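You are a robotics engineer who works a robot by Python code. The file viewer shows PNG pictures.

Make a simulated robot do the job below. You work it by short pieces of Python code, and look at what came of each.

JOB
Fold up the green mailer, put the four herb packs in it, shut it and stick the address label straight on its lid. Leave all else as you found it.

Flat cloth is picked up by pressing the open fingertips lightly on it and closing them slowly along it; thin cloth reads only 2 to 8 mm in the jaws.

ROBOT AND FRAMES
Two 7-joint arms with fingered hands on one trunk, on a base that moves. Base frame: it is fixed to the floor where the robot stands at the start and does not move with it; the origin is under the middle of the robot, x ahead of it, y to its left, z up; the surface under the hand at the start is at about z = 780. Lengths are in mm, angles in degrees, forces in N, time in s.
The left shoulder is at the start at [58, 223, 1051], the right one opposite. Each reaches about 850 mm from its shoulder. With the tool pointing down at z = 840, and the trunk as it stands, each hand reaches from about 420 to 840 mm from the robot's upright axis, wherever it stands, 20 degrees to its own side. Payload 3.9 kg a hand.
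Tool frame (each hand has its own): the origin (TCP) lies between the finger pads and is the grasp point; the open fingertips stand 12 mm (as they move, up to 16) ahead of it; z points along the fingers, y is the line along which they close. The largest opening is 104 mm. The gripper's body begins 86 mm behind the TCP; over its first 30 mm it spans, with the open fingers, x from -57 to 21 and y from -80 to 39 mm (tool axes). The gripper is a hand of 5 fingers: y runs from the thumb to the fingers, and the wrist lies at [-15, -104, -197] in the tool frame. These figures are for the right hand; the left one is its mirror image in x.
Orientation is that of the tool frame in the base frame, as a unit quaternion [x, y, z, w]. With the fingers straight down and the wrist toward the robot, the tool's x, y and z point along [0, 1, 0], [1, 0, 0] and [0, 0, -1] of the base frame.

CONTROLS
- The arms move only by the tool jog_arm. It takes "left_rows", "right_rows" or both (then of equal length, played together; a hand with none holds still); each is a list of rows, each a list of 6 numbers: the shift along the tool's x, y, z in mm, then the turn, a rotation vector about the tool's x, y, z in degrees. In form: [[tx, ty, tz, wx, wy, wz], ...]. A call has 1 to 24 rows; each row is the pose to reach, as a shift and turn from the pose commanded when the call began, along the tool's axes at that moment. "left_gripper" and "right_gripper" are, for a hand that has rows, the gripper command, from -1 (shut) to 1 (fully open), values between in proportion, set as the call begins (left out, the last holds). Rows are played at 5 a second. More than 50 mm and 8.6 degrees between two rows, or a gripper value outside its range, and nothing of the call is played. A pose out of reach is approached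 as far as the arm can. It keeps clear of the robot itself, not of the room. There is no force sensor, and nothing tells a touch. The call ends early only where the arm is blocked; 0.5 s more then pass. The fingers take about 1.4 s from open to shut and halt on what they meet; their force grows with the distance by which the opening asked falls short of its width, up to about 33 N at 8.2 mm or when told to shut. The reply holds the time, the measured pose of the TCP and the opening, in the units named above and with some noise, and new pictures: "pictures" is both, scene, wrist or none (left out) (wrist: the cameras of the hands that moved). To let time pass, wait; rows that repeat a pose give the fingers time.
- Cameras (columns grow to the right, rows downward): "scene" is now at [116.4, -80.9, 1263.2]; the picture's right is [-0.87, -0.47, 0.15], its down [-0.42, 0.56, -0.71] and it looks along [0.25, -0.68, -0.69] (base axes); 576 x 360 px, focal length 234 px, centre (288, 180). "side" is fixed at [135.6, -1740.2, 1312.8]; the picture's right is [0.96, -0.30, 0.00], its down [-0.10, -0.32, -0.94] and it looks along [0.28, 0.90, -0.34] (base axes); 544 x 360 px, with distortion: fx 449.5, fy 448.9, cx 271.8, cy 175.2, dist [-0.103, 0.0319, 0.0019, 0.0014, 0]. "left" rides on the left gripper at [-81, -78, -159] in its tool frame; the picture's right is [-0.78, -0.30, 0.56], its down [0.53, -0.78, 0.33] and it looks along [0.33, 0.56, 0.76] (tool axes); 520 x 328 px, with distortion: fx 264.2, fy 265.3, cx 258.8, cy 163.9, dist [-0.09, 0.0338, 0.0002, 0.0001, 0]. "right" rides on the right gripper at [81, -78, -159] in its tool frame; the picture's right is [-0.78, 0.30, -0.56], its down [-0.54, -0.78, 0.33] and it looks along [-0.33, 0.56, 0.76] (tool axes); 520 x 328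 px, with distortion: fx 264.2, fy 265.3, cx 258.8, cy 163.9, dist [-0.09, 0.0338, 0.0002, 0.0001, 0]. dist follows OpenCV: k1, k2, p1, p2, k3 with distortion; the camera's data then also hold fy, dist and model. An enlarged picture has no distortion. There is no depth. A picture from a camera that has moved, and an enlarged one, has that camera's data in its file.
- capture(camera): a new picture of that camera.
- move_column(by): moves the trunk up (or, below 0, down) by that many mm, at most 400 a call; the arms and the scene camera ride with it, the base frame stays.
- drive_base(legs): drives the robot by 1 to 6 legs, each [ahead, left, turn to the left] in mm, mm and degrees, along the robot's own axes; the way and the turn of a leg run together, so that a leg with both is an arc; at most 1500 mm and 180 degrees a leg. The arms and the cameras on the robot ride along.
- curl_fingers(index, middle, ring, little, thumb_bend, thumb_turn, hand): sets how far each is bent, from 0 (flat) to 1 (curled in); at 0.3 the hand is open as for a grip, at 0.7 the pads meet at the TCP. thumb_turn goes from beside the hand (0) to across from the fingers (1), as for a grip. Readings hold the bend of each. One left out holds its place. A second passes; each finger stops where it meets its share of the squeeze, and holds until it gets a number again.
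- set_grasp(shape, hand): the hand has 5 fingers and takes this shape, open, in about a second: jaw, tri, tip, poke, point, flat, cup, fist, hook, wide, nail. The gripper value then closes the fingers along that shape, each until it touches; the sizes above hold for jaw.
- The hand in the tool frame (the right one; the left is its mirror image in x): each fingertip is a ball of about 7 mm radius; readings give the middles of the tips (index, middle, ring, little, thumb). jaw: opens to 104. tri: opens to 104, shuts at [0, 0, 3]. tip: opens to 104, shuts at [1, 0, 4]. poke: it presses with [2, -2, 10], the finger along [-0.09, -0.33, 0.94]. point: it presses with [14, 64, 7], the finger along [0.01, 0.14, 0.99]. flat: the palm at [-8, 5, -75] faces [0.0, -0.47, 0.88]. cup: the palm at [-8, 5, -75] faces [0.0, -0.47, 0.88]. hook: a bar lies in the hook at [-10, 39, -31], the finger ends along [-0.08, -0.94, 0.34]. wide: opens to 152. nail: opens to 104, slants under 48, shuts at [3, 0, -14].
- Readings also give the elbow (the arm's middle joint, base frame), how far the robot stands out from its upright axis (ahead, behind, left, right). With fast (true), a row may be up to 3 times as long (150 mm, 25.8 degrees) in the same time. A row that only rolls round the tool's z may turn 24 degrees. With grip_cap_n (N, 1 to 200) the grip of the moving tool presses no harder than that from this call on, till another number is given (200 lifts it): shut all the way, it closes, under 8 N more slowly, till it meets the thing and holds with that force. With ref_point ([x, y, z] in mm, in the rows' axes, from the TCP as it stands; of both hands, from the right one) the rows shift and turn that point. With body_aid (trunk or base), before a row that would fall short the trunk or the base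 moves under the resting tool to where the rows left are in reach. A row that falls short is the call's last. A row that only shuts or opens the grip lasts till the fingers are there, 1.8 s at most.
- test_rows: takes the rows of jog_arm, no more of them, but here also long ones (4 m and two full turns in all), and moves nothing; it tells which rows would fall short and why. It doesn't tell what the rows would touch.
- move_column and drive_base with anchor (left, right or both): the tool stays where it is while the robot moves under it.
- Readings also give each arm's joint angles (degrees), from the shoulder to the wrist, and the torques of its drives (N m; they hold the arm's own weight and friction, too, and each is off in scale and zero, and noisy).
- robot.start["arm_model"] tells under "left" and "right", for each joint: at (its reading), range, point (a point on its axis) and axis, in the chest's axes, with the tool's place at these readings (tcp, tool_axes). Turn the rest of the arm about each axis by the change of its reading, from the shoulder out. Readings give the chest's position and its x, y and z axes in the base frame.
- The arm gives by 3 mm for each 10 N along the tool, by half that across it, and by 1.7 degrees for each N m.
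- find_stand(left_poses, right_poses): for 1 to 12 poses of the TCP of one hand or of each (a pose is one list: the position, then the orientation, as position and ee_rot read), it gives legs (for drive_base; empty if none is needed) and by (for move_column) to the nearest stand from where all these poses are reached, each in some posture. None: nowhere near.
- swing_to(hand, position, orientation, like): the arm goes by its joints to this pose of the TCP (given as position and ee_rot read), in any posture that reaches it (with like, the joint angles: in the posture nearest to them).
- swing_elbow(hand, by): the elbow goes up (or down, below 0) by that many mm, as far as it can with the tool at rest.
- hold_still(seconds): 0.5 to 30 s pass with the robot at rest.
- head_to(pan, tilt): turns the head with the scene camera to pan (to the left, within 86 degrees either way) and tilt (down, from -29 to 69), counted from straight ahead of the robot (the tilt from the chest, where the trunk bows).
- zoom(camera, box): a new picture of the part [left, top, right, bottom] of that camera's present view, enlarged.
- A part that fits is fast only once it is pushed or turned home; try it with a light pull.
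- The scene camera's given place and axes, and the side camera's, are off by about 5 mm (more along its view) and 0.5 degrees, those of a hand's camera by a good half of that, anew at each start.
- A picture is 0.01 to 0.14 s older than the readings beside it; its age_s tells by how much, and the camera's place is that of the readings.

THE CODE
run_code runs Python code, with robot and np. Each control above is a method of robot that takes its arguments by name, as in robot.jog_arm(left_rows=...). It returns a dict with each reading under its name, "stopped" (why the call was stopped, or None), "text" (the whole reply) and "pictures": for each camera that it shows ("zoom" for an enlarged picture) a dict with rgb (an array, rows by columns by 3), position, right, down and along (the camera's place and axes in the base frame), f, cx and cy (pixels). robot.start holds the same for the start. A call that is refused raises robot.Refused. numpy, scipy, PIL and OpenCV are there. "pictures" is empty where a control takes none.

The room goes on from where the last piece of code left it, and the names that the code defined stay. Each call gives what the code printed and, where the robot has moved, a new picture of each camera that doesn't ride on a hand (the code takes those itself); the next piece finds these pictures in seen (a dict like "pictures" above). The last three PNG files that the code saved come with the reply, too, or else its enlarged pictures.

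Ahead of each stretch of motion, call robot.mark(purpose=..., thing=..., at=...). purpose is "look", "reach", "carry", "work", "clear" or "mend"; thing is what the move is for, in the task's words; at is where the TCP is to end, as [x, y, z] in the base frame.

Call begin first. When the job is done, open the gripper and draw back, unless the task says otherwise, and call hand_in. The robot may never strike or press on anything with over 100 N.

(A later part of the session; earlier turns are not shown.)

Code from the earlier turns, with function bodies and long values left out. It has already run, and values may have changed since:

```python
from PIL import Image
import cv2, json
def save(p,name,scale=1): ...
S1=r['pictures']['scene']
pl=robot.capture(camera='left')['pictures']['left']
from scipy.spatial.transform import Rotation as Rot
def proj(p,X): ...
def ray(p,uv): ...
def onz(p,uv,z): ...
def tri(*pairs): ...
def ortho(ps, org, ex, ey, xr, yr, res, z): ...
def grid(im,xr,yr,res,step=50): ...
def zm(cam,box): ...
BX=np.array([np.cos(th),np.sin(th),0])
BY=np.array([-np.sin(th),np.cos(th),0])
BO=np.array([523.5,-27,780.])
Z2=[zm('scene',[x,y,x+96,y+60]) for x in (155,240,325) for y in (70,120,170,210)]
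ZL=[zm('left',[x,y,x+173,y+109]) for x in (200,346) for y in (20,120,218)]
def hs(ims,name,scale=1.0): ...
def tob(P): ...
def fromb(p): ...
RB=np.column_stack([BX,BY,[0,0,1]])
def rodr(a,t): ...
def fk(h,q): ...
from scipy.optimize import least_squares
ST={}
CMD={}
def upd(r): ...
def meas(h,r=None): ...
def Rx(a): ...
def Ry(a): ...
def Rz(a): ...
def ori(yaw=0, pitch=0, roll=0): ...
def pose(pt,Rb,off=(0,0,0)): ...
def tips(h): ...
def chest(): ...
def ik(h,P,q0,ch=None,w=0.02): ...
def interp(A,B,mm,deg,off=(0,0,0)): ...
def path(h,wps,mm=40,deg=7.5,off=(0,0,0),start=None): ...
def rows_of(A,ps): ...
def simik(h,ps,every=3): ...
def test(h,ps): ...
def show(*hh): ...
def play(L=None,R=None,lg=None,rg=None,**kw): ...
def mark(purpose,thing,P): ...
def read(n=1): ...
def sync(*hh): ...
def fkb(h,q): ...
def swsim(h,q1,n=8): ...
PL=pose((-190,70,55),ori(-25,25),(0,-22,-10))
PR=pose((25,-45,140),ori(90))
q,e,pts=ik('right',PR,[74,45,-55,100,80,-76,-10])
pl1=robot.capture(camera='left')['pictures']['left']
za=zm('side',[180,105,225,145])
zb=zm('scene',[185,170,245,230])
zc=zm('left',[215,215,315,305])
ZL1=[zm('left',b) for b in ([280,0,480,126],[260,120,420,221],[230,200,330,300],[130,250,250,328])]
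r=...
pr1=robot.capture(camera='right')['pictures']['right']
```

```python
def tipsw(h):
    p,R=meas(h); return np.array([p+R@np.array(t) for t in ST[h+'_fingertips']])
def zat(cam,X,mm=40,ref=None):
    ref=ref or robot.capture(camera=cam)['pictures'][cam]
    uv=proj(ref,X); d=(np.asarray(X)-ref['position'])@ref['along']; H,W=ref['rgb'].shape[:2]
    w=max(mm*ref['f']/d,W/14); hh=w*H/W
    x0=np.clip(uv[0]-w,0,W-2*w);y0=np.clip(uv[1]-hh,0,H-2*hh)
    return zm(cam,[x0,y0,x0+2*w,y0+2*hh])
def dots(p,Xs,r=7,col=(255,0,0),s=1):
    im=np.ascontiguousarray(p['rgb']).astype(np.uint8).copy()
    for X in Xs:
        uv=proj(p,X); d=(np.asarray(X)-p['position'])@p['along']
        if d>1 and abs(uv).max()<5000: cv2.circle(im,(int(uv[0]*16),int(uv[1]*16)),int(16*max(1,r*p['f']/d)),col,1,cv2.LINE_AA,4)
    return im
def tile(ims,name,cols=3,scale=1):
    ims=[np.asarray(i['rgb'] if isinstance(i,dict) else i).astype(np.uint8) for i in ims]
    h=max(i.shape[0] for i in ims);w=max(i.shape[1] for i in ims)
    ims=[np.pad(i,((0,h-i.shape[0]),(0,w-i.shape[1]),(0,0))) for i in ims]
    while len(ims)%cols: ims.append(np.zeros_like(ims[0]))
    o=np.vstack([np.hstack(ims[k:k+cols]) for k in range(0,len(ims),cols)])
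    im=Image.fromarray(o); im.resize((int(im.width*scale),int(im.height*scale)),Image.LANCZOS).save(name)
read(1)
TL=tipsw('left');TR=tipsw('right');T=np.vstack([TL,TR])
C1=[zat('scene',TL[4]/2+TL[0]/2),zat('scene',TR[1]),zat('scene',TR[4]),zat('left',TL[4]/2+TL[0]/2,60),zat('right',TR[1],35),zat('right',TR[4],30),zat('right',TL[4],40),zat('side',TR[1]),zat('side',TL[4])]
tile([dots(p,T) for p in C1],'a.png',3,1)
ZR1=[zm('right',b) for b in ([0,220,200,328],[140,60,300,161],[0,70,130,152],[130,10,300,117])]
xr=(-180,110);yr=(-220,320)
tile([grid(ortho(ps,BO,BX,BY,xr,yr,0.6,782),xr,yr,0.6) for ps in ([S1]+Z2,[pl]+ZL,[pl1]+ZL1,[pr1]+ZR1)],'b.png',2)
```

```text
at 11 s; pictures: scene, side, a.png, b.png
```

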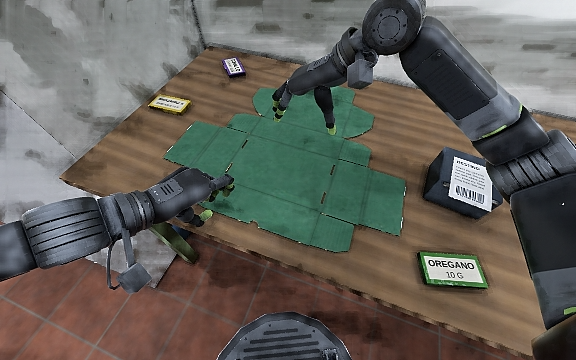

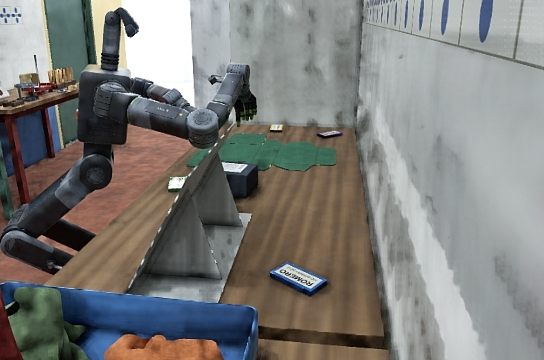

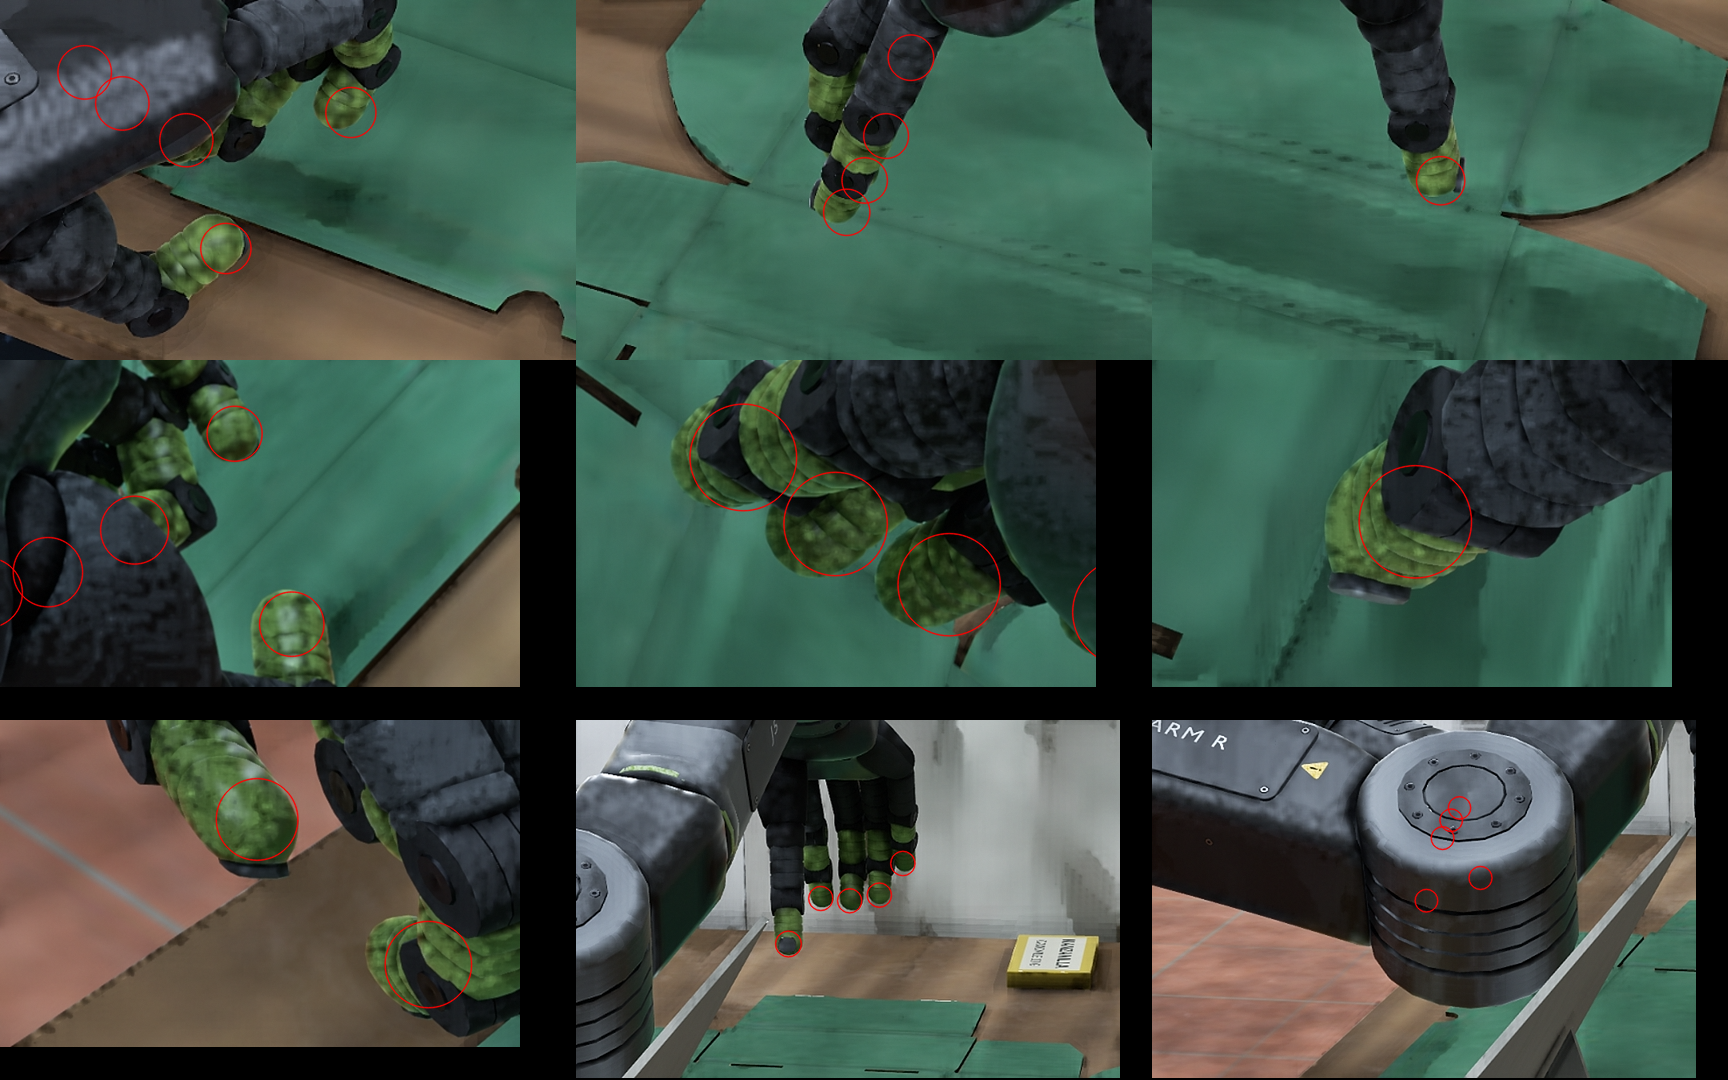

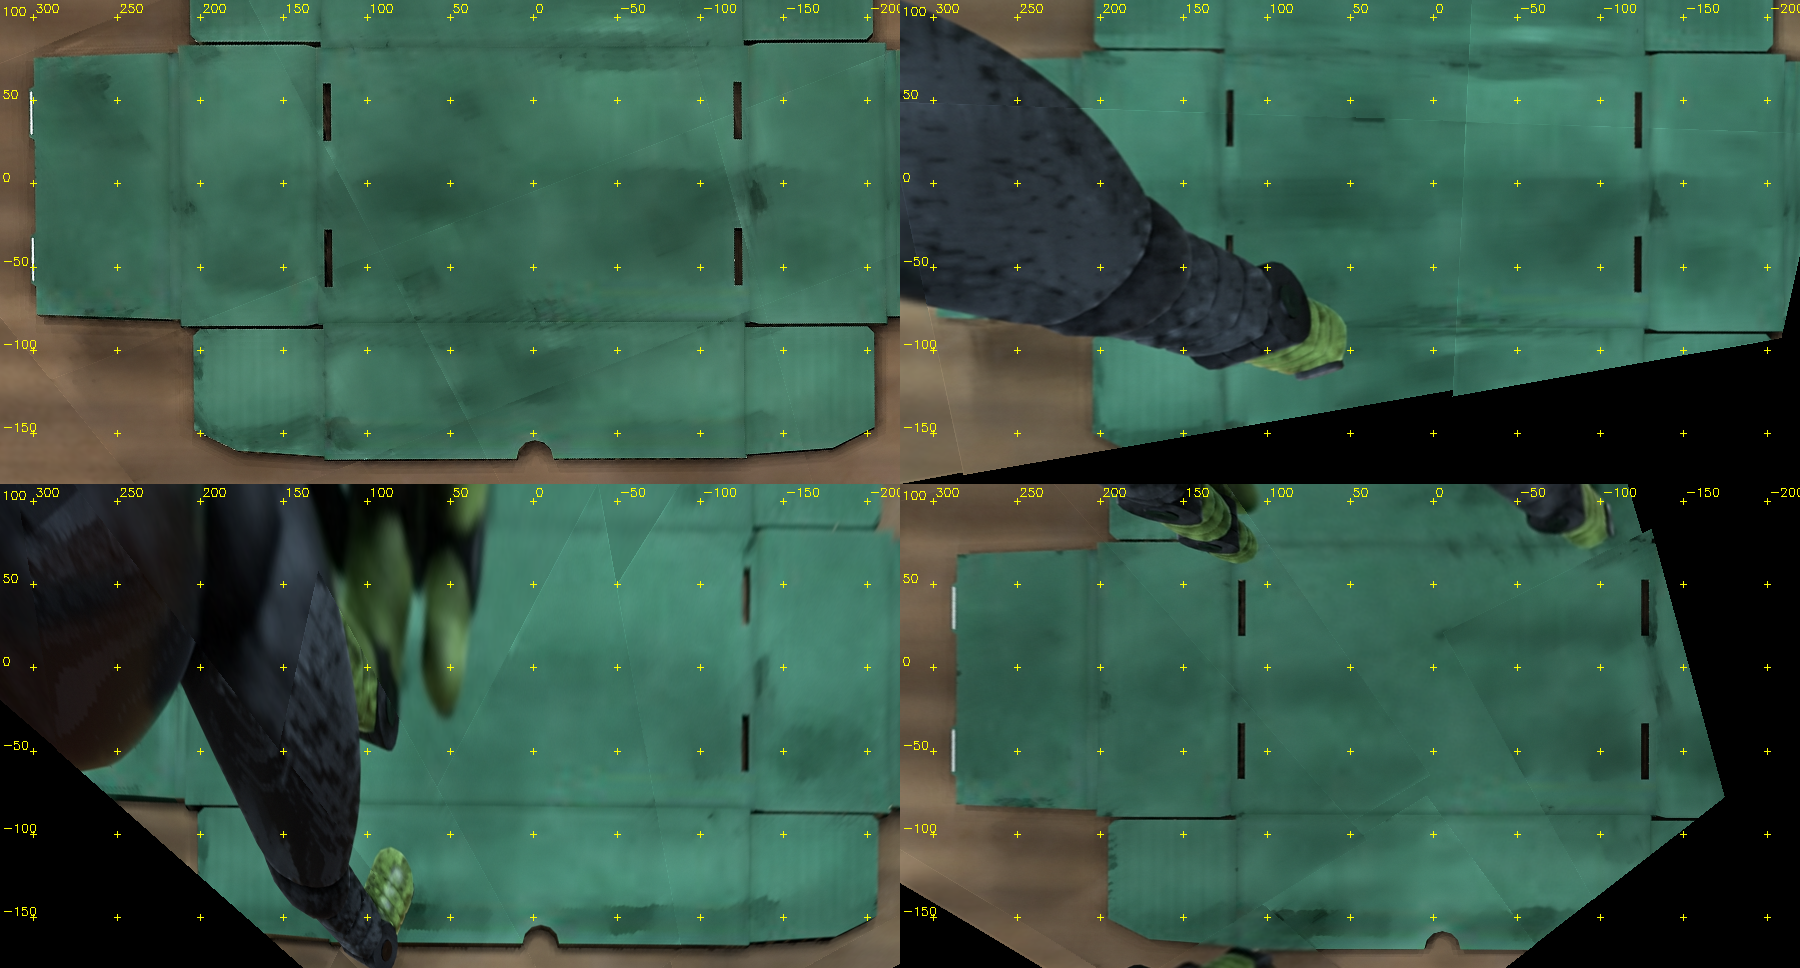

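```python
def corr(p,c):
    M=np.column_stack([p['right'],p['down'],p['along']]); M2=M@Rot.from_rotvec(np.radians(c[3:])).as_matrix()
    q=dict(p); q['position']=np.asarray(p['position'])+M@c[:3]; q['right'],q['down'],q['along']=M2.T; return q
def dirobs(p,uv):
    o,d=ray(p,uv); return np.array([d@p['right'],d@p['down']])/(d@p['along'])
OBS=[] # cam, picture, normalised obs, feature id or known point, sigma(mm)
slotg={'LB':(44,123),'LF':(-44,123),'RB':(44,-123),'RF':(-44,-123)}
def slotc(ps,g,z=782):
    xr=(g[0]-32,g[0]+32);yr=(g[1]-16,g[1]+16)
    im=ortho(ps,BO,BX,BY,xr,yr,0.2,z).astype(float)
    m=((im[...,1]-im[...,0])<8)&(im.sum(2)>0)
    n,lab,st,ce=cv2.connectedComponentsWithStats(m.astype(np.uint8)); k=1+np.argmax(st[1:,4])
    return np.array([xr[1]-0.2*ce[k][1],yr[1]-0.2*ce[k][0]]),st[k][2:4]*0.2
def addm(cam,p,xy,fid,s=0.5,z=782):
    X=fromb((xy[0],xy[1],z-780)); d=X-p['position']; OBS.append((cam,p,np.array([d@p['right'],d@p['down']])/(d@p['along']),fid,s))
for cam,ps,keys in(('scene',[S1]+Z2,'LB LF RB RF'),('left',[pl]+ZL,'LB RB RF'),('left',[pl1]+ZL1,'RB RF'),('right',[pr1]+ZR1,'LB LF RB RF')):
    for k in keys.split():
        g=np.array(slotg[k])+((-7,-6) if cam=='right' else (0,0))
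        c,sz=slotc(ps,g); print(cam,k,c.round(1),sz); addm(cam,ps[-1],c,k,0.5 if ps[0] is not pl1 else 1.0)
m2=lambda u,v:(110-0.6*v,320-0.6*u)
addm('scene',Z2[0],m2(534,440.5),'N');addm('left',ZL1[0],m2(541,925.5-484),'N');addm('right',ZR1[0],m2(1442-900,932-484),'N')
addm('scene',Z2[0],m2(31,113),'T1');addm('right',ZR1[0],m2(953-900,608-484),'T1',1)
addm('scene',Z2[0],m2(33,260),'T2');addm('right',ZR1[0],m2(953-900,750-484),'T2',1)
m1=lambda u,v:(450-0.5*v,340-0.5*u)
for k,a,b in(('D1',(290,308),(300,323)),('D2',(1059,306),(1063,328)),('C1',(435,242),(446,259)),('C2',(913,241),(920,264))):
    addm('scene',Z2[0],m1(*a),k,1,781);addm('left',ZL[0],m1(*b),k,1,781)
for cam,i,uv,X in(('scene',0,(219,240),TL[4]),('scene',0,(341,104),TL[0]),('scene',1,(262,201),TR[0]),('scene',2,(281,171),TR[4]),('left',3,(233,74),TL[0]),('left',3,(287,264),TL[4]),('right',4,(146,98),TR[0]),('right',4,(241,165),TR[1]),('right',4,(350,219),TR[2]),('right',5,(233,165),TR[4]),('right',6,(256,101),TL[4]),('side',7,(213,222),TR[4]),('side',7,(245,175),TR[0]),('side',7,(274,177),TR[1]),('side',7,(303,173),TR[2])):
    OBS.append((cam,C1[i],dirobs(C1[i],uv),X.copy(),0.8))
cams=['scene','side','left','right']
F0={**slotg,'N':(-155,0),'T1':(44,302),'T2':(-44,302),'D1':(295,193),'D2':(295,-190),'C1':(325,120),'C2':(325,-118)}
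fk_=list(F0)
def bres(x):
    out=[]
    for cam,p,o,f,s in OBS:
        q=corr(p,x[6*cams.index(cam):][:6])
        X=fromb((*x[25+2*fk_.index(f):][:2],x[24]-(1 if f in slotg else 0))) if isinstance(f,str) else f
        d=X-q['position'];z=d@q['along']; out+=list((np.array([d@q['right'],d@q['down']])-o*z)/s)
    for i,c in enumerate(cams):
        k=1 if i<2 else 0.6; out+=list(x[6*i:6*i+3]/(4*k))+list(x[6*i+3:6*i+6]/(0.4*k))
    out.append((x[24]-3)/4)
    return np.array(out)
s=least_squares(bres,np.r_[np.zeros(24),3,np.ravel([F0[k] for k in fk_])])
CC={c:s.x[6*i:6*i+6] for i,c in enumerate(cams)}
print({c:v.round(2) for c,v in CC.items()}); print('ztop',s.x[24],'rms',np.sqrt(np.mean(s.fun**2)),np.abs(s.fun).max())
print({k:s.x[25+2*i:][:2].round(1) for i,k in enumerate(fk_)})
print(np.sqrt(np.diag(np.linalg.inv(s.jac.T@s.jac)))[24:28])
```

```text
scene LB [ 42.9 124. ] [ 4.6 34. ]
scene LF [-44.7 123.2] [ 4.6 34.4]
scene RB [  43.9 -122.3] [ 4.6 34. ]
scene RF [ -43.9 -122.7] [ 4.8 34. ]
left LB [ 40.5 122.4] [ 2.4 31.6]
left RB [  38.3 -122.7] [ 3.6 32.2]
left RF [ -48.2 -122.4] [ 3.6 32.4]
left RB [  42.1 -127.3] [ 2.6 28. ]
left RF [ -46.2 -126.7] [ 2.8 30.6]
right LB [ 36.1 115.1] [ 3.2 32.8]
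right LF [-49.8 115.5] [ 3.4 32.8]
right RB [  35.9 -126.8] [ 4.4 33. ]
right RF [ -50.2 -126.7] [ 4.2 33. ]
{'scene': array([ 1.32, -0.88,  0.79, -0.46,  0.11,  0.11]), 'side': array([-0.28, -0.53, -0.09, -0.06, -0.01,  0.02]), 'left': array([-0.57, -0.97, -0.42, -0.29,  0.31, -0.44]), 'right': array([ 2.56,  0.98, -1.04,  0.32,  0.06, -0.15])}
ztop 3.78756047528238 rms 0.4999545223530921 1.815300872841801
{'LB': array([ 38.3, 118.1]), 'LF': array([-48.5, 117.8]), 'RB': array([  38.7, -125.7]), 'RF': array([ -47.9, -126. ]), 'N': array([-157.3,   -4.7]), 'T1': array([ 36.6, 292.2]), 'T2': array([-49.8, 291.9]), 'D1': array([283.2, 184.9]), 'D2': array([ 285.3, -192.6]), 'C1': array([315.6, 113.5]), 'C2': array([ 316.4, -121.1])}
[0.54588156 0.52087238 0.6743012  0.51132557]
at 11 s; pictures: none, as the robot has not moved
```

```python
BO=fromb((-4.8,-3.9,0.8))
def zm(cam,box): return corr(robot.zoom(camera=cam,box=[float(b) for b in box])['pictures']['zoom'],CC[cam])
def cap(cam): return corr(robot.capture(camera=cam)['pictures'][cam],CC[cam])
def zat(cam,X,mm=40,ref=None):
    ref=ref or cap(cam)
    uv=proj(ref,X); d=(np.asarray(X)-ref['position'])@ref['along']; H,W=ref['rgb'].shape[:2]
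    w=min(max(mm*ref['f']/max(d,20),W/14),W/2); hh=w*H/W
    x0=np.clip(uv[0]-w,0,W-2*w);y0=np.clip(uv[1]-hh,0,H-2*hh)
    return zm(cam,[x0,y0,x0+2*w,y0+2*hh])
def zb_(cam,pb,mm=40): return zat(cam,fromb(pb),mm)
mark('reach','base of the green mailer, to hold it',pose((25,-40,10),ori(90)))
r=upd(robot.move_column(by=80,anchor='both')); print(r['stopped'],ST['chest position'],ST['chest axes'],ST['trunk travel left (down, up)'])
show()
sync('left','right')
Rp=path('right',[pose((25,-40,22),ori(90,0.7))],mm=30); simik('right',Rp,2)
```

```text
None [-9.3, 1.3, 1140.2] [[0.9976, 0.0, -0.0693], [0.0, 1.0, -0.0005], [0.0693, 0.0005, 0.9976]] [-255.0, 136.0]
left tcp [-163.8   62.7   51.5] meas-cmd [-0.5 -0.9 -2.9] rot [-0.   0.  -0.3] gap 36.8 q [ 51.  63. -78. 127.  25. -22.  39.] elbow [-562.  328.  248.]
   tips [[-150.0, 53.4, 74.7], [-181.3, 81.0, 91.9], [-180.7, 98.4, 99.1], [-178.4, 109.5, 104.5], [-191.7, 73.9, 53.7]] bend [0.67, 0.93, 0.95, 0.96, 0.46, 1.0]
right tcp [ 29.9 -41.3 138.5] meas-cmd [ 0.1 -0.2 -0.7] rot [-0.2 -0.2  0.1] gap 103.8 q [ 70.  33. -58.  92.  78. -72. -15.] elbow [ -49. -421.  250.]
   tips [[23.6, 17.2, 135.2], [40.4, 18.1, 134.1], [58.0, 17.9, 138.1], [72.6, 15.5, 157.5], [30.6, -99.9, 136.6]] bend [0.3, 0.3, 0.3, 0.3, 0.3, 0.97]
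0 [ 66.  34. -59.  91.  77. -69. -17.] 0.0 elbow [ -55. -424.  237.] wrist [  43. -146.  307.]
2 [ 61.  33. -60.  89.  74. -63. -20.] 0.0 elbow [ -67. -427.  212.] wrist [  41. -146.  248.]
3 [ 58.  33. -61.  88.  73. -60. -22.] 0.0 elbow [ -73. -427.  200.] wrist [  40. -147.  218.]
at 13 s; pictures: scene, side
```

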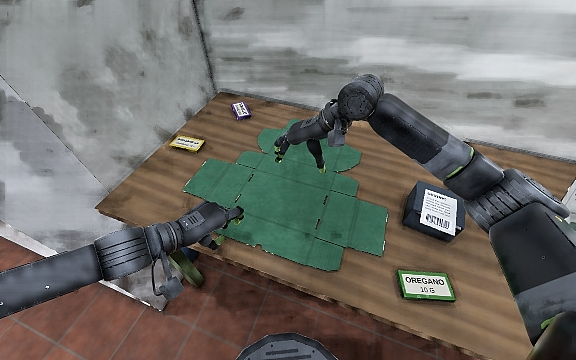

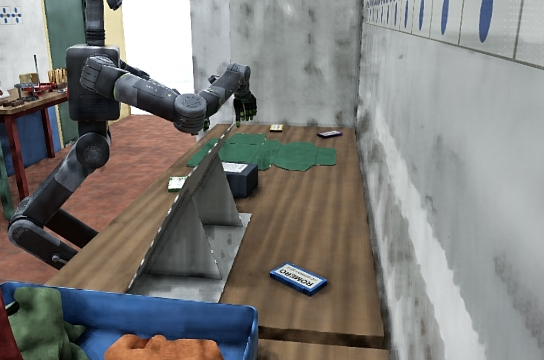

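```python
THL=np.array([-1.8,-26.3,-14.7])
Rp=path('right',[pose((25,-40,22),ori(90,0.7))],mm=35)+[pose((25,-40,z),ori(90,0.7)) for z in(16,12,10)]
Lp=path('left',[pose((-178,65,17),ori(-10,6),THL)],mm=12,deg=4)
test('left',Lp)
mark('reach','front wall of the green mailer',Lp[-1])
play(L=Lp,R=Rp); show(); print(ST['right_fingertips'],ST['right_joint torques'])
t=tipsw('left')[4]
tile([zat('left',t,45),zat('right',t,45),zat('scene',t,60),zat('side',t,60)],'a.png',2,1.4)
```

```text
left every row is in reach
left fingertips at the last pose, as now bent (base frame): [[427.0, 77.0, 805.0], [406.0, 105.0, 835.0], [412.0, 120.0, 843.0], [417.0, 130.0, 849.0], [386.0, 108.0, 800.0]]
left tcp [-150.4   63.5    6.7] meas-cmd [0.  1.5 1.6] rot [0.  0.  0.3] gap 36.8 q [ 54.  50. -78. 124.  28. -55.  47.] elbow [-491.  304.  213.]
   tips [[-128.0, 57.0, 23.3], [-157.9, 73.9, 52.6], [-159.4, 90.4, 61.7], [-158.2, 101.3, 67.7], [-178.0, 66.4, 18.6]] bend [0.67, 0.93, 0.95, 0.96, 0.46, 1.0]
right tcp [ 23.4 -41.   12.9] meas-cmd [-1.6 -1.   2.9] rot [ 0.4  0.4 -0.1] gap 103.1 q [ 57.  32. -60.  87.  73. -59. -22.] elbow [ -73. -428.  194.]
   tips [[17.3, 17.6, 11.0], [34.0, 18.5, 9.8], [51.7, 18.2, 13.5], [66.4, 15.3, 32.8], [23.9, -99.5, 9.7]] bend [0.3, 0.3, 0.3, 0.3, 0.3, 0.97]
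[[6.2, 58.5, 3.1], [-10.6, 59.4, 4.2], [-28.2, 59.2, 0.3], [-42.8, 56.7, -19.1], [-0.6, -58.6, 2.1]] [14.25, 2.41, 5.29, 2.95, -0.15, 0.39, -0.02]
at 15 s; pictures: scene, side, a.png
```

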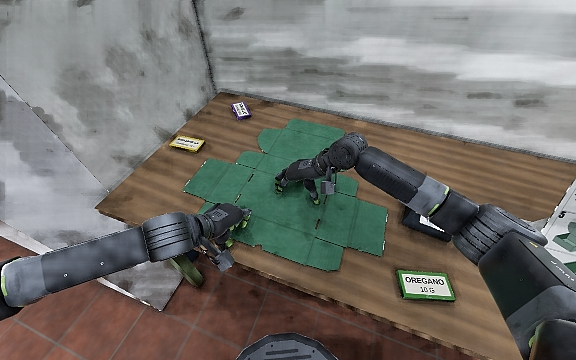

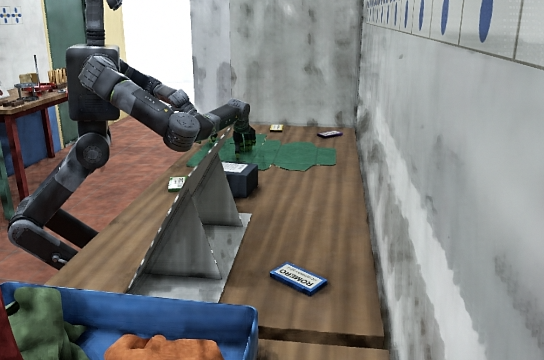

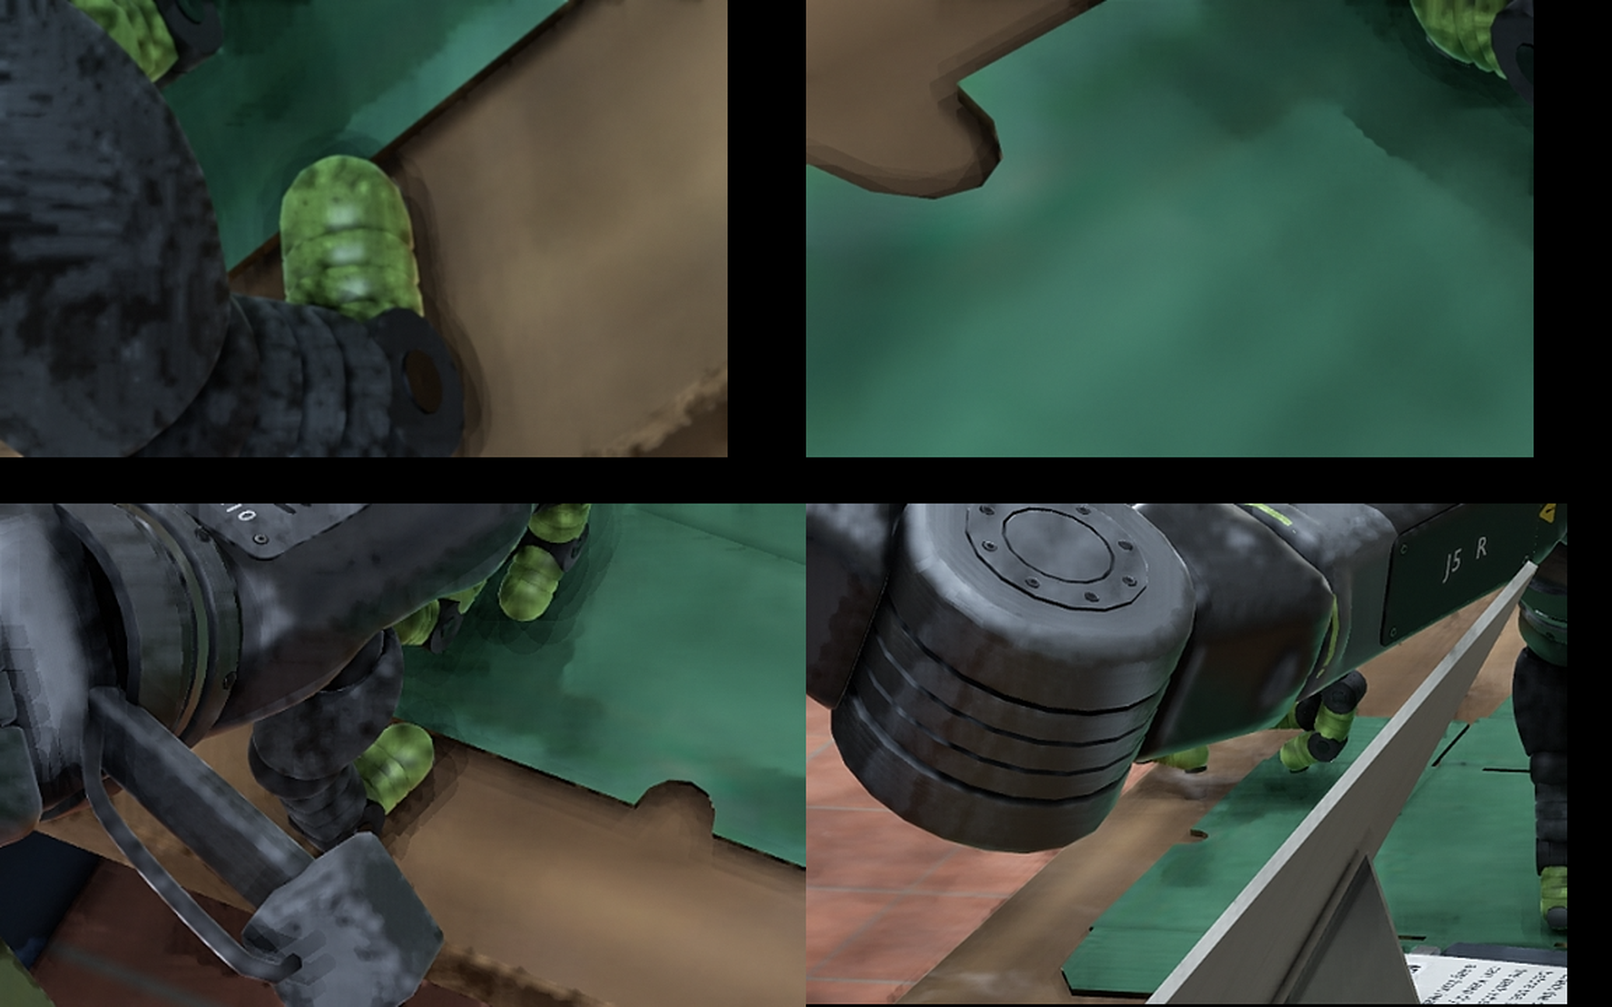

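```python
sync('left')
OL=ori(-10,10)
Lp=[pose((-177,65,12),ori(-10,8),THL),pose((-176,65,8),OL,THL),pose((-174,65,7),OL,THL),pose((-171,65,7),OL,THL),pose((-168,65,7),OL,THL),pose((-165,65,7),OL,THL)]
mark('work','front wall of the green mailer',Lp[-1])
play(L=Lp); show(); print(ST['left_fingertips'])
t=tipsw('left')[4]
tile([zat('left',t,45),zat('right',t,45),zat('scene',t,60),zat('side',t,60)],'a.png',2,1.4)
```

```text
left tcp [-136.9   60.8   -2. ] meas-cmd [-0.2 -1.1  0.9] rot [ 0.1 -0.1 -0. ] gap 36.8 q [ 51.  49. -78. 122.  22. -50.  48.] elbow [-498.  300.  204.]
   tips [[-115.8, 54.4, 16.2], [-147.6, 71.7, 43.1], [-149.6, 88.3, 51.9], [-148.8, 99.3, 57.8], [-166.3, 65.0, 8.2]] bend [0.67, 0.93, 0.95, 0.96, 0.45, 1.0]
right tcp [ 23.6 -40.   11.5] meas-cmd [-1.4  0.   1.5] rot [ 0.3  0.2 -0.1] gap 99.4 q [ 57.  32. -60.  87.  73. -59. -22.] elbow [ -74. -426.  191.]
   tips [[17.5, 18.6, 9.5], [35.1, 20.5, 9.4], [51.9, 19.2, 12.1], [66.5, 16.3, 31.4], [22.7, -99.3, 8.9]] bend [0.3, 0.29, 0.3, 0.3, 0.09, 0.97]
[[-2.6, 24.7, -14.1], [9.0, -4.4, -46.6], [25.0, -7.6, -56.1], [36.0, -7.7, -62.1], [-0.9, -27.5, -15.3]]
at 17 s; pictures: scene, side, a.png
```

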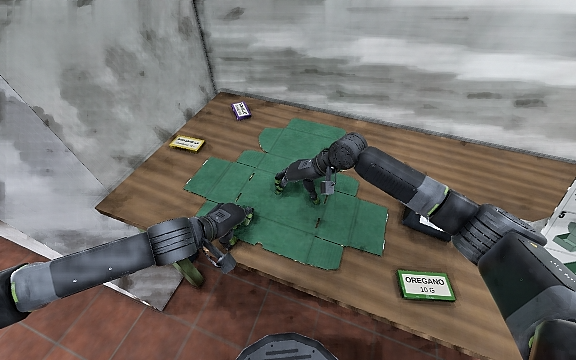

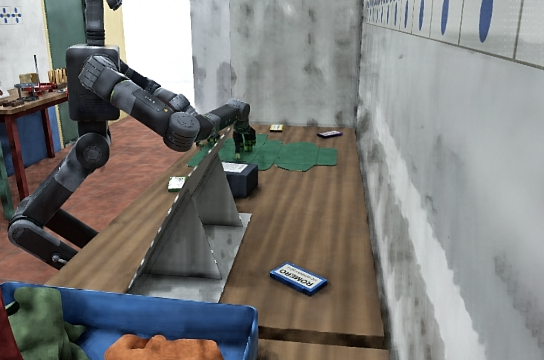

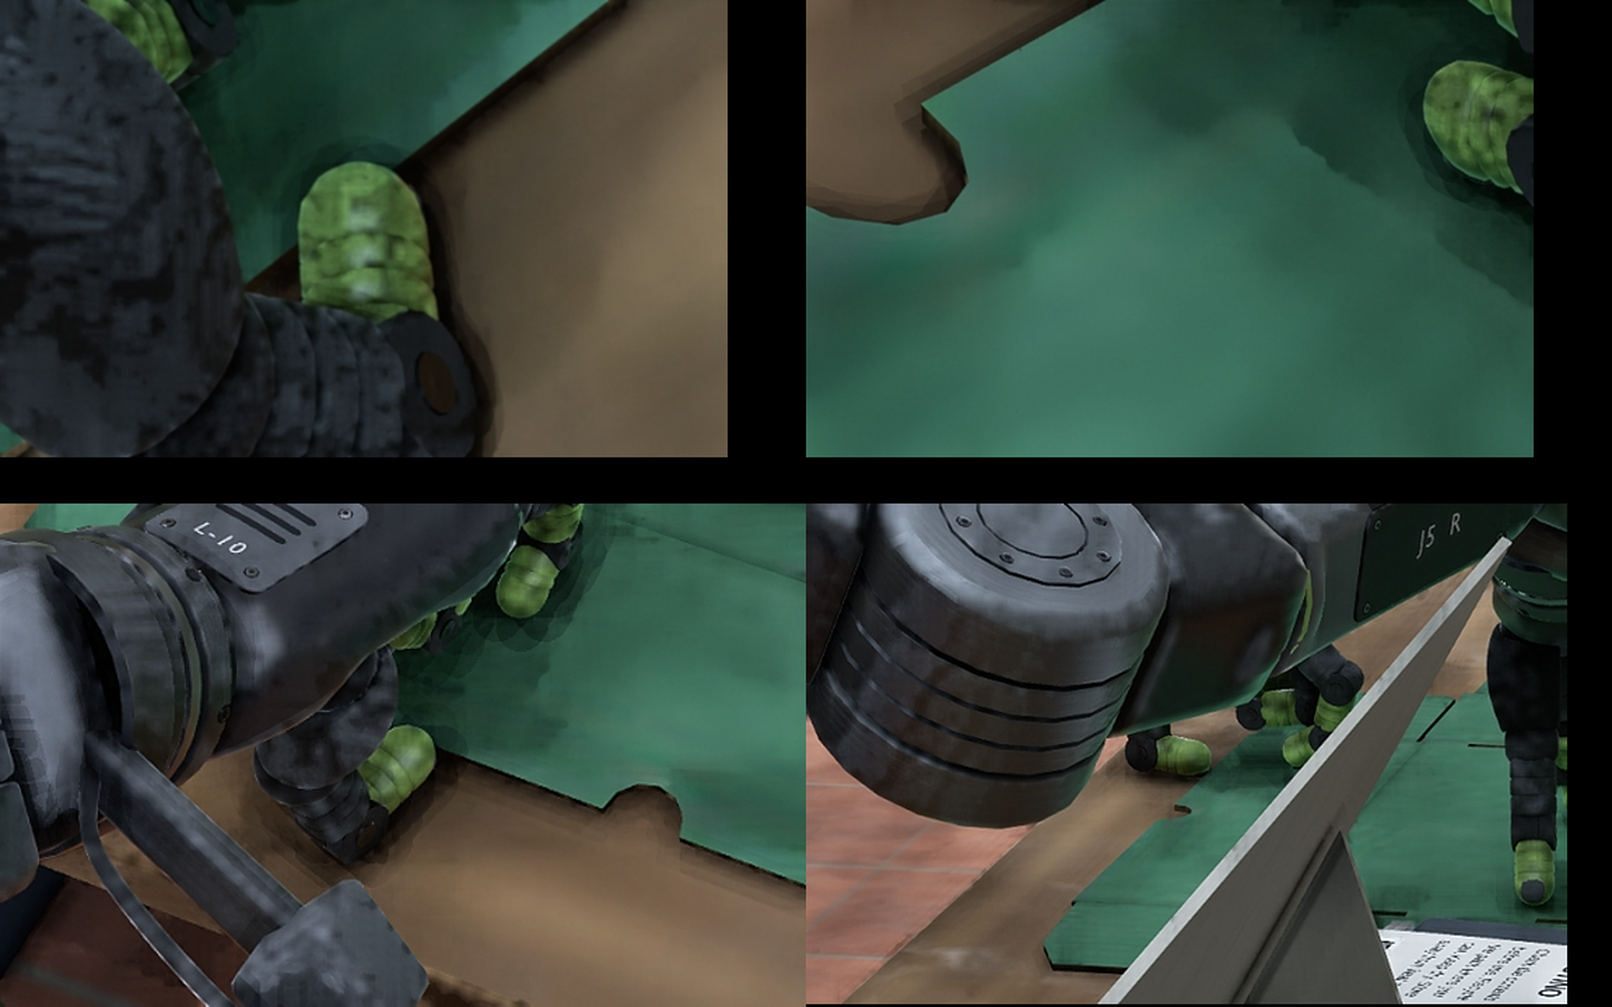

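```python
def topmap(name,xr=(-200,130),yr=(-320,320),res=0.5,z=3,cam='scene',n=3,mm=120):
    ref=cap(cam); ps=[ref]
    for x in np.arange(xr[0]+60,xr[1],110):
        for y in np.arange(yr[0]+80,yr[1],150):
            uv=proj(ref,fromb((x,y,z)))
            if 0<uv[0]<ref['rgb'].shape[1] and 0<uv[1]<ref['rgb'].shape[0]: ps.append(zat(cam,fromb((x,y,z)),mm,ref))
    im=grid(ortho(ps,BO,BX,BY,xr,yr,res,BO[2]+z),xr,yr,res)
    if name: Image.fromarray(im).save(name)
    return ps
ps=topmap('a.png')
for k,g in slotg.items():
    try: print(k,slotc(ps,g,BO[2]+2))
    except Exception as e: print(k,e)
```

```text
LB (array([ 47.90743405, 121.37595067]), array([ 4.2, 33.2]))
LF (array([-70.34782609, 122.98340127]), array([32. , 12.2]))
RB (array([  70.84979707, -119.44418564]), array([31.8, 14.4]))
RF (array([ -40.22219109, -121.82269543]), array([ 4.6, 33.6]))
at 17 s; pictures: a.png
```

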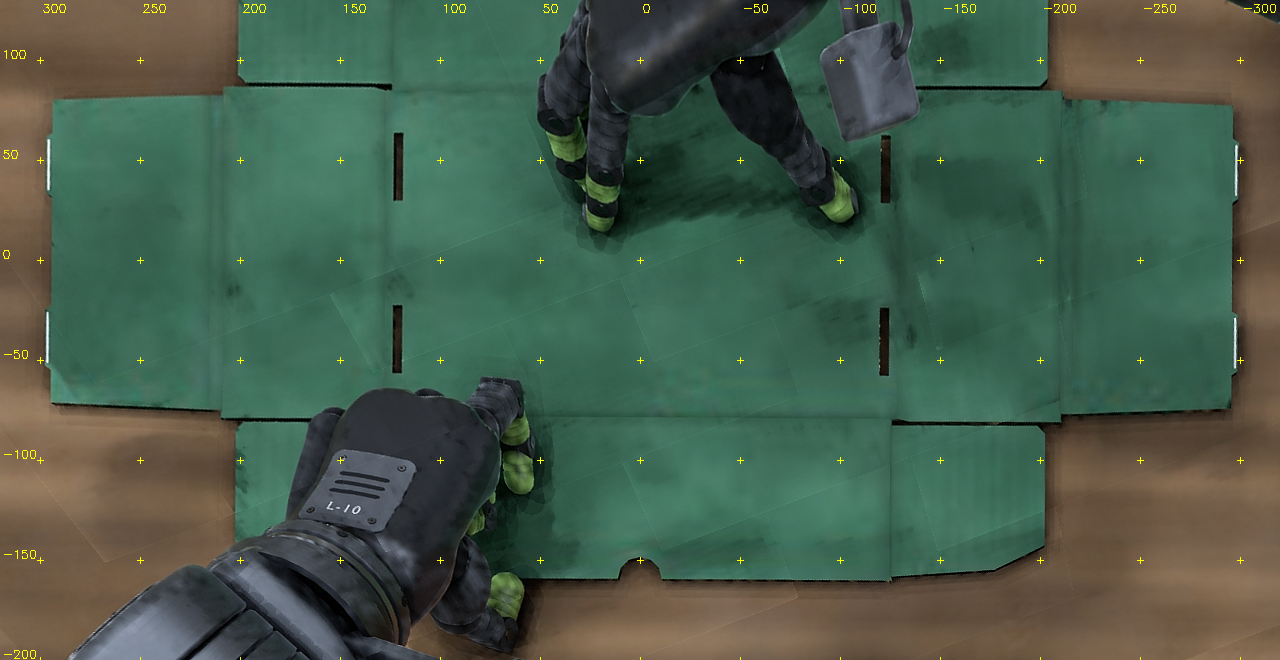

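```python
def arc(h0,p0,a):  # rotate (X,Z) point p0 about hinge h0, lifting a panel that lies toward -X
    d=np.array(p0)-h0; a=np.radians(a); return h0+np.array([d[0]*np.cos(a)+d[1]*np.sin(a),-d[0]*np.sin(a)+d[1]*np.cos(a)])
HF=np.array([-78,2.])
Rp=[pose((25,-40,8.5),ori(90,0.7))]
Lp=[CMD['left']]
for a,pre in((2,0.6),(4,1.0),(7,1.3),(10,1.6),(13,1.8)):
    x,z=arc(HF,(-165+pre,7),a); Lp.append(pose((x,65,z),ori(-10,10+a*0.5),THL))
play(L=Lp,R=Rp); show(); print(ST['left_fingertips'])
t=tipsw('left')[4]
tile([zat('left',t,45),zat('right',t,45),zat('scene',t,60),zat('side',t,60)],'a.png',2,1.4)
```

```text
left tcp [-130.8   60.6   21.3] meas-cmd [-0.2 -1.1  1.9] rot [ 0.2 -0.4 -0.1] gap 36.5 q [ 48.  51. -75. 124.  16. -47.  51.] elbow [-508.  302.  199.]
   tips [[-112.0, 54.5, 41.9], [-146.7, 72.3, 64.7], [-149.6, 89.0, 72.9], [-149.5, 100.2, 78.7], [-159.6, 65.3, 27.7]] bend [0.67, 0.93, 0.95, 0.96, 0.46, 1.0]
right tcp [ 25.8 -40.1  12.1] meas-cmd [ 0.8 -0.1  3.6] rot [ 0.8  0.1 -0.2] gap 103.9 q [ 57.  32. -60.  87.  72. -59. -22.] elbow [ -77. -430.  191.]
   tips [[19.7, 18.5, 10.5], [36.5, 19.6, 9.6], [54.1, 19.0, 13.3], [68.8, 16.0, 32.6], [25.7, -100.1, 10.1]] bend [0.3, 0.3, 0.3, 0.3, 0.29, 0.97]
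[[-2.6, 24.7, -14.1], [9.0, -4.4, -46.6], [25.0, -7.6, -56.1], [36.0, -7.7, -62.1], [-0.4, -26.1, -14.6]]
at 19 s; pictures: scene, side, a.png
```

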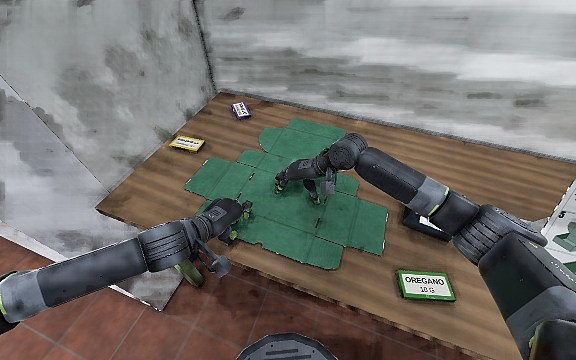

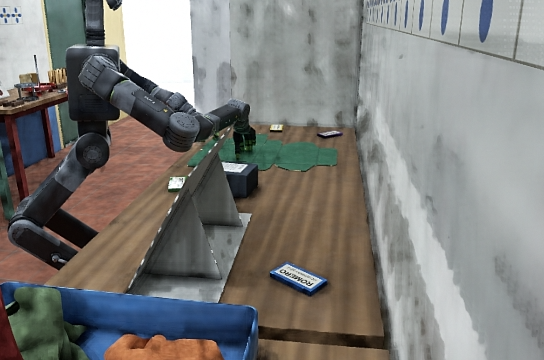

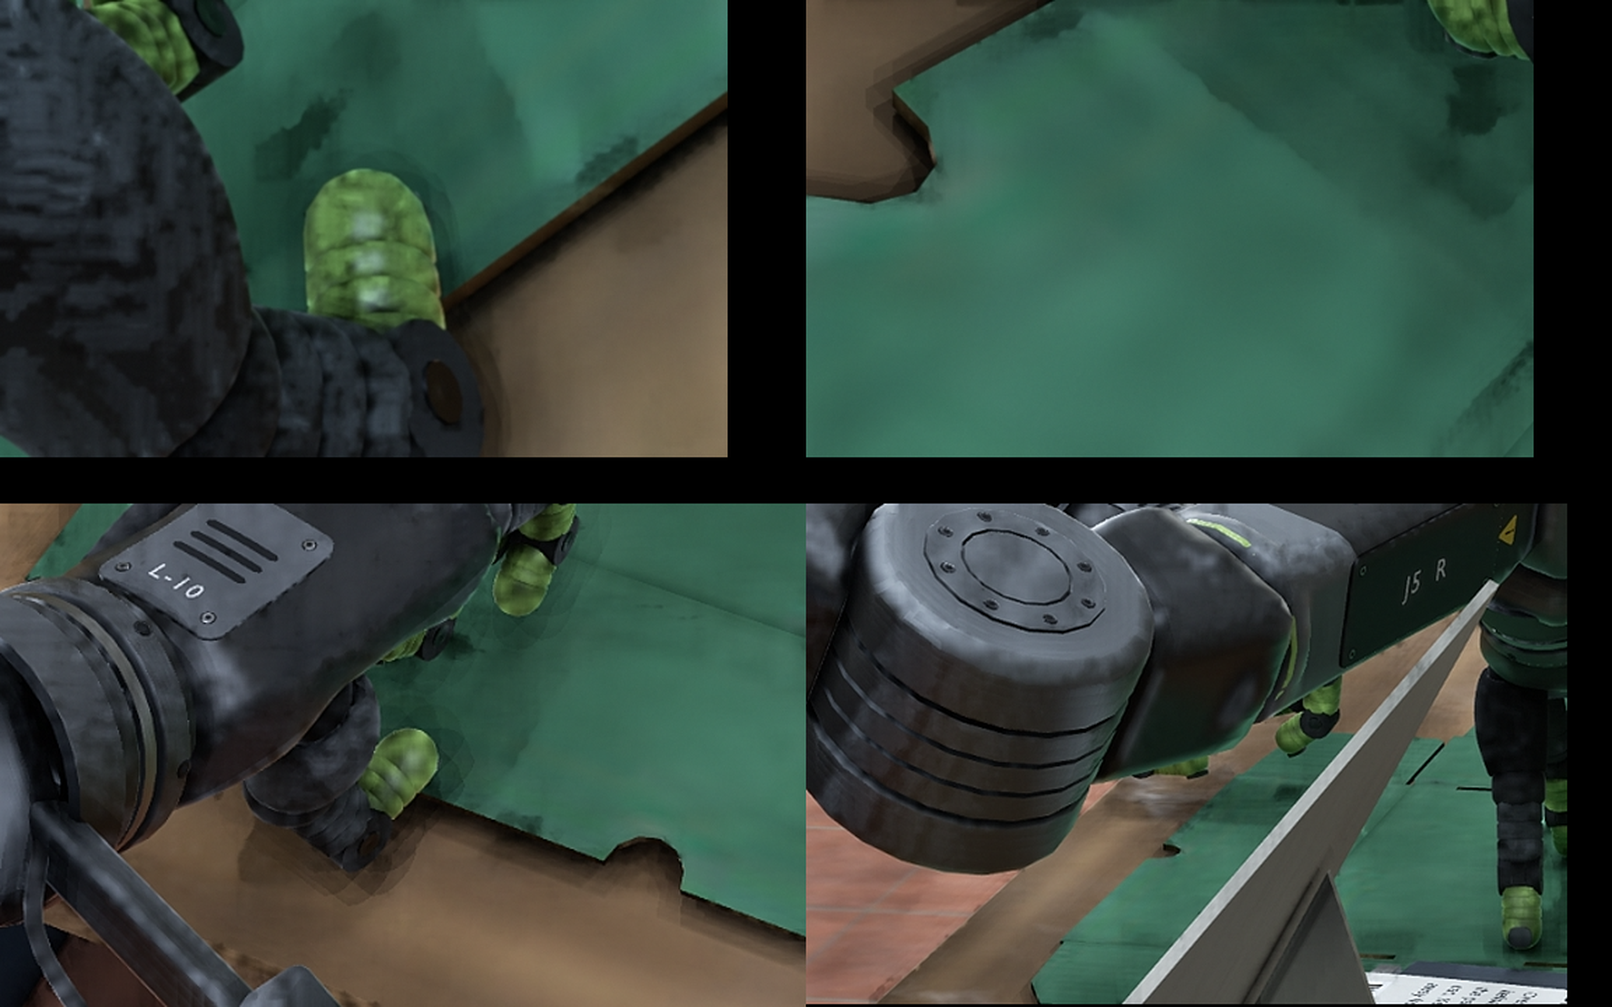

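```python
ps=topmap('a.png',xr=(-260,120),yr=(-480,330),res=0.6,z=0)
for k,g in slotg.items():
    try: print(k,slotc(ps,g,BO[2]+2))
    except Exception as e: print(k,e)
print(ST['robot x, y, heading'], tob([*ST['robot x, y, heading'][:2],0]))
```

```text
LB (array([ 48.75406048, 121.19463133]), array([ 4.2, 33.2]))
LF (array([-60.68376027, 123.41275458]), array([32. , 54.6]))
RB (array([  69.84687814, -119.40930099]), array([32., 16.]))
RF (array([ -39.79371283, -121.87369017]), array([ 4.8, 33.4]))
[1.8, -2.0, 0.1] [-476.48817275 -198.97332199 -780.8       ]
at 19 s; pictures: a.png
```

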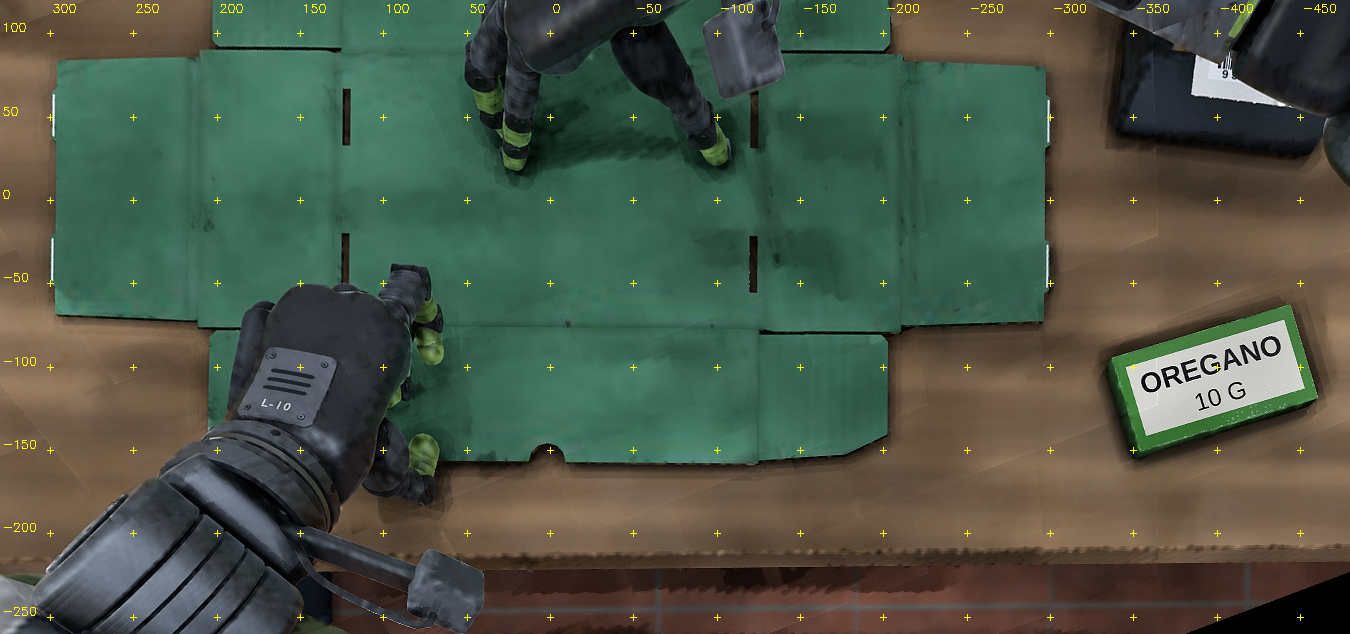

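```python
Lp=path('left',[pose((-175,110,70),ori(-15,22),THL),pose((-200,190,110),ori(-12,30),THL)],mm=35)
Rp=[pose((25,-40,10.3),ori(90,0.7))]*2
Rp+=path('right',[pose((20,-40,10.3),ori(90,0.7)),pose((10,-40,10.3),ori(90,0.7)),pose((-131,-40,10.3),ori(90,0.7)),pose((-141,-40,10.3),ori(90,0.7))],mm=16,start=Rp[-1])
test('left',Lp);test('right',Rp); simik('right',Rp,4)
mark('mend','green mailer, drawn over the table edge to get under its panels',Rp[-1])
play(L=Lp,R=Rp); show()
ps=topmap('a.png',xr=(-360,260),yr=(-480,330),res=0.7,z=3)
```

```text
left every row is in reach
left fingertips at the last pose, as now bent (base frame): [[454.0, 201.0, 917.0], [427.0, 235.0, 931.0], [431.0, 252.0, 937.0], [435.0, 263.0, 942.0], [419.0, 229.0, 892.0]]
right every row is in reach
right fingertips at the last pose, as now bent (base frame): [[393.0, 52.0, 790.0], [409.0, 47.0, 789.0], [424.0, 38.0, 793.0], [436.0, 30.0, 812.0], [347.0, -57.0, 790.0]]
0 [ 57.  32. -61.  87.  73. -59. -23.] 0.0 elbow [ -76. -426.  193.] wrist [  40. -147.  206.]
4 [ 55.  33. -61.  93.  69. -59. -17.] 0.0 elbow [ -81. -436.  187.] wrist [   9. -147.  206.]
8 [ 51.  34. -63. 105.  60. -60.  -5.] 0.0 elbow [ -91. -446.  175.] wrist [ -53. -147.  206.]
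12 [ 48.  33. -65. 116.  50. -64.   6.] 0.0 elbow [-103. -446.  159.] wrist [-116. -147.  206.]
13 [ 47.  33. -66. 117.  49. -64.   8.] 0.0 elbow [-105. -445.  156.] wrist [-126. -147.  206.]
left tcp [-170.   184.5  111.2] meas-cmd [ 0.2 -1.   0.8] rot [-0.1  0.  -0.2] gap 36.5 q [ 50.  79. -69. 126.  28. -13.  46.] elbow [-630.  331.  308.]
   tips [[-156.5, 179.0, 135.8], [-194.6, 199.1, 149.3], [-198.6, 216.4, 155.9], [-199.3, 227.8, 161.0], [-199.3, 190.4, 110.8]] bend [0.67, 0.93, 0.95, 0.96, 0.46, 1.0]
right tcp [-143.8  -38.9   12.1] meas-cmd [-2.8  1.1  1.8] rot [ 0.4  0.1 -0.2] gap 98.9 q [ 48.  33. -66. 118.  49. -64.   9.] elbow [-103. -443.  158.]
   tips [[-149.8, 19.7, 10.2], [-133.0, 20.7, 9.3], [-115.4, 20.2, 12.9], [-100.8, 17.3, 32.2], [-144.8, -99.4, 9.3]] bend [0.3, 0.3, 0.3, 0.3, 0.33, 0.97]
at 22 s; pictures: scene, side, a.png
```

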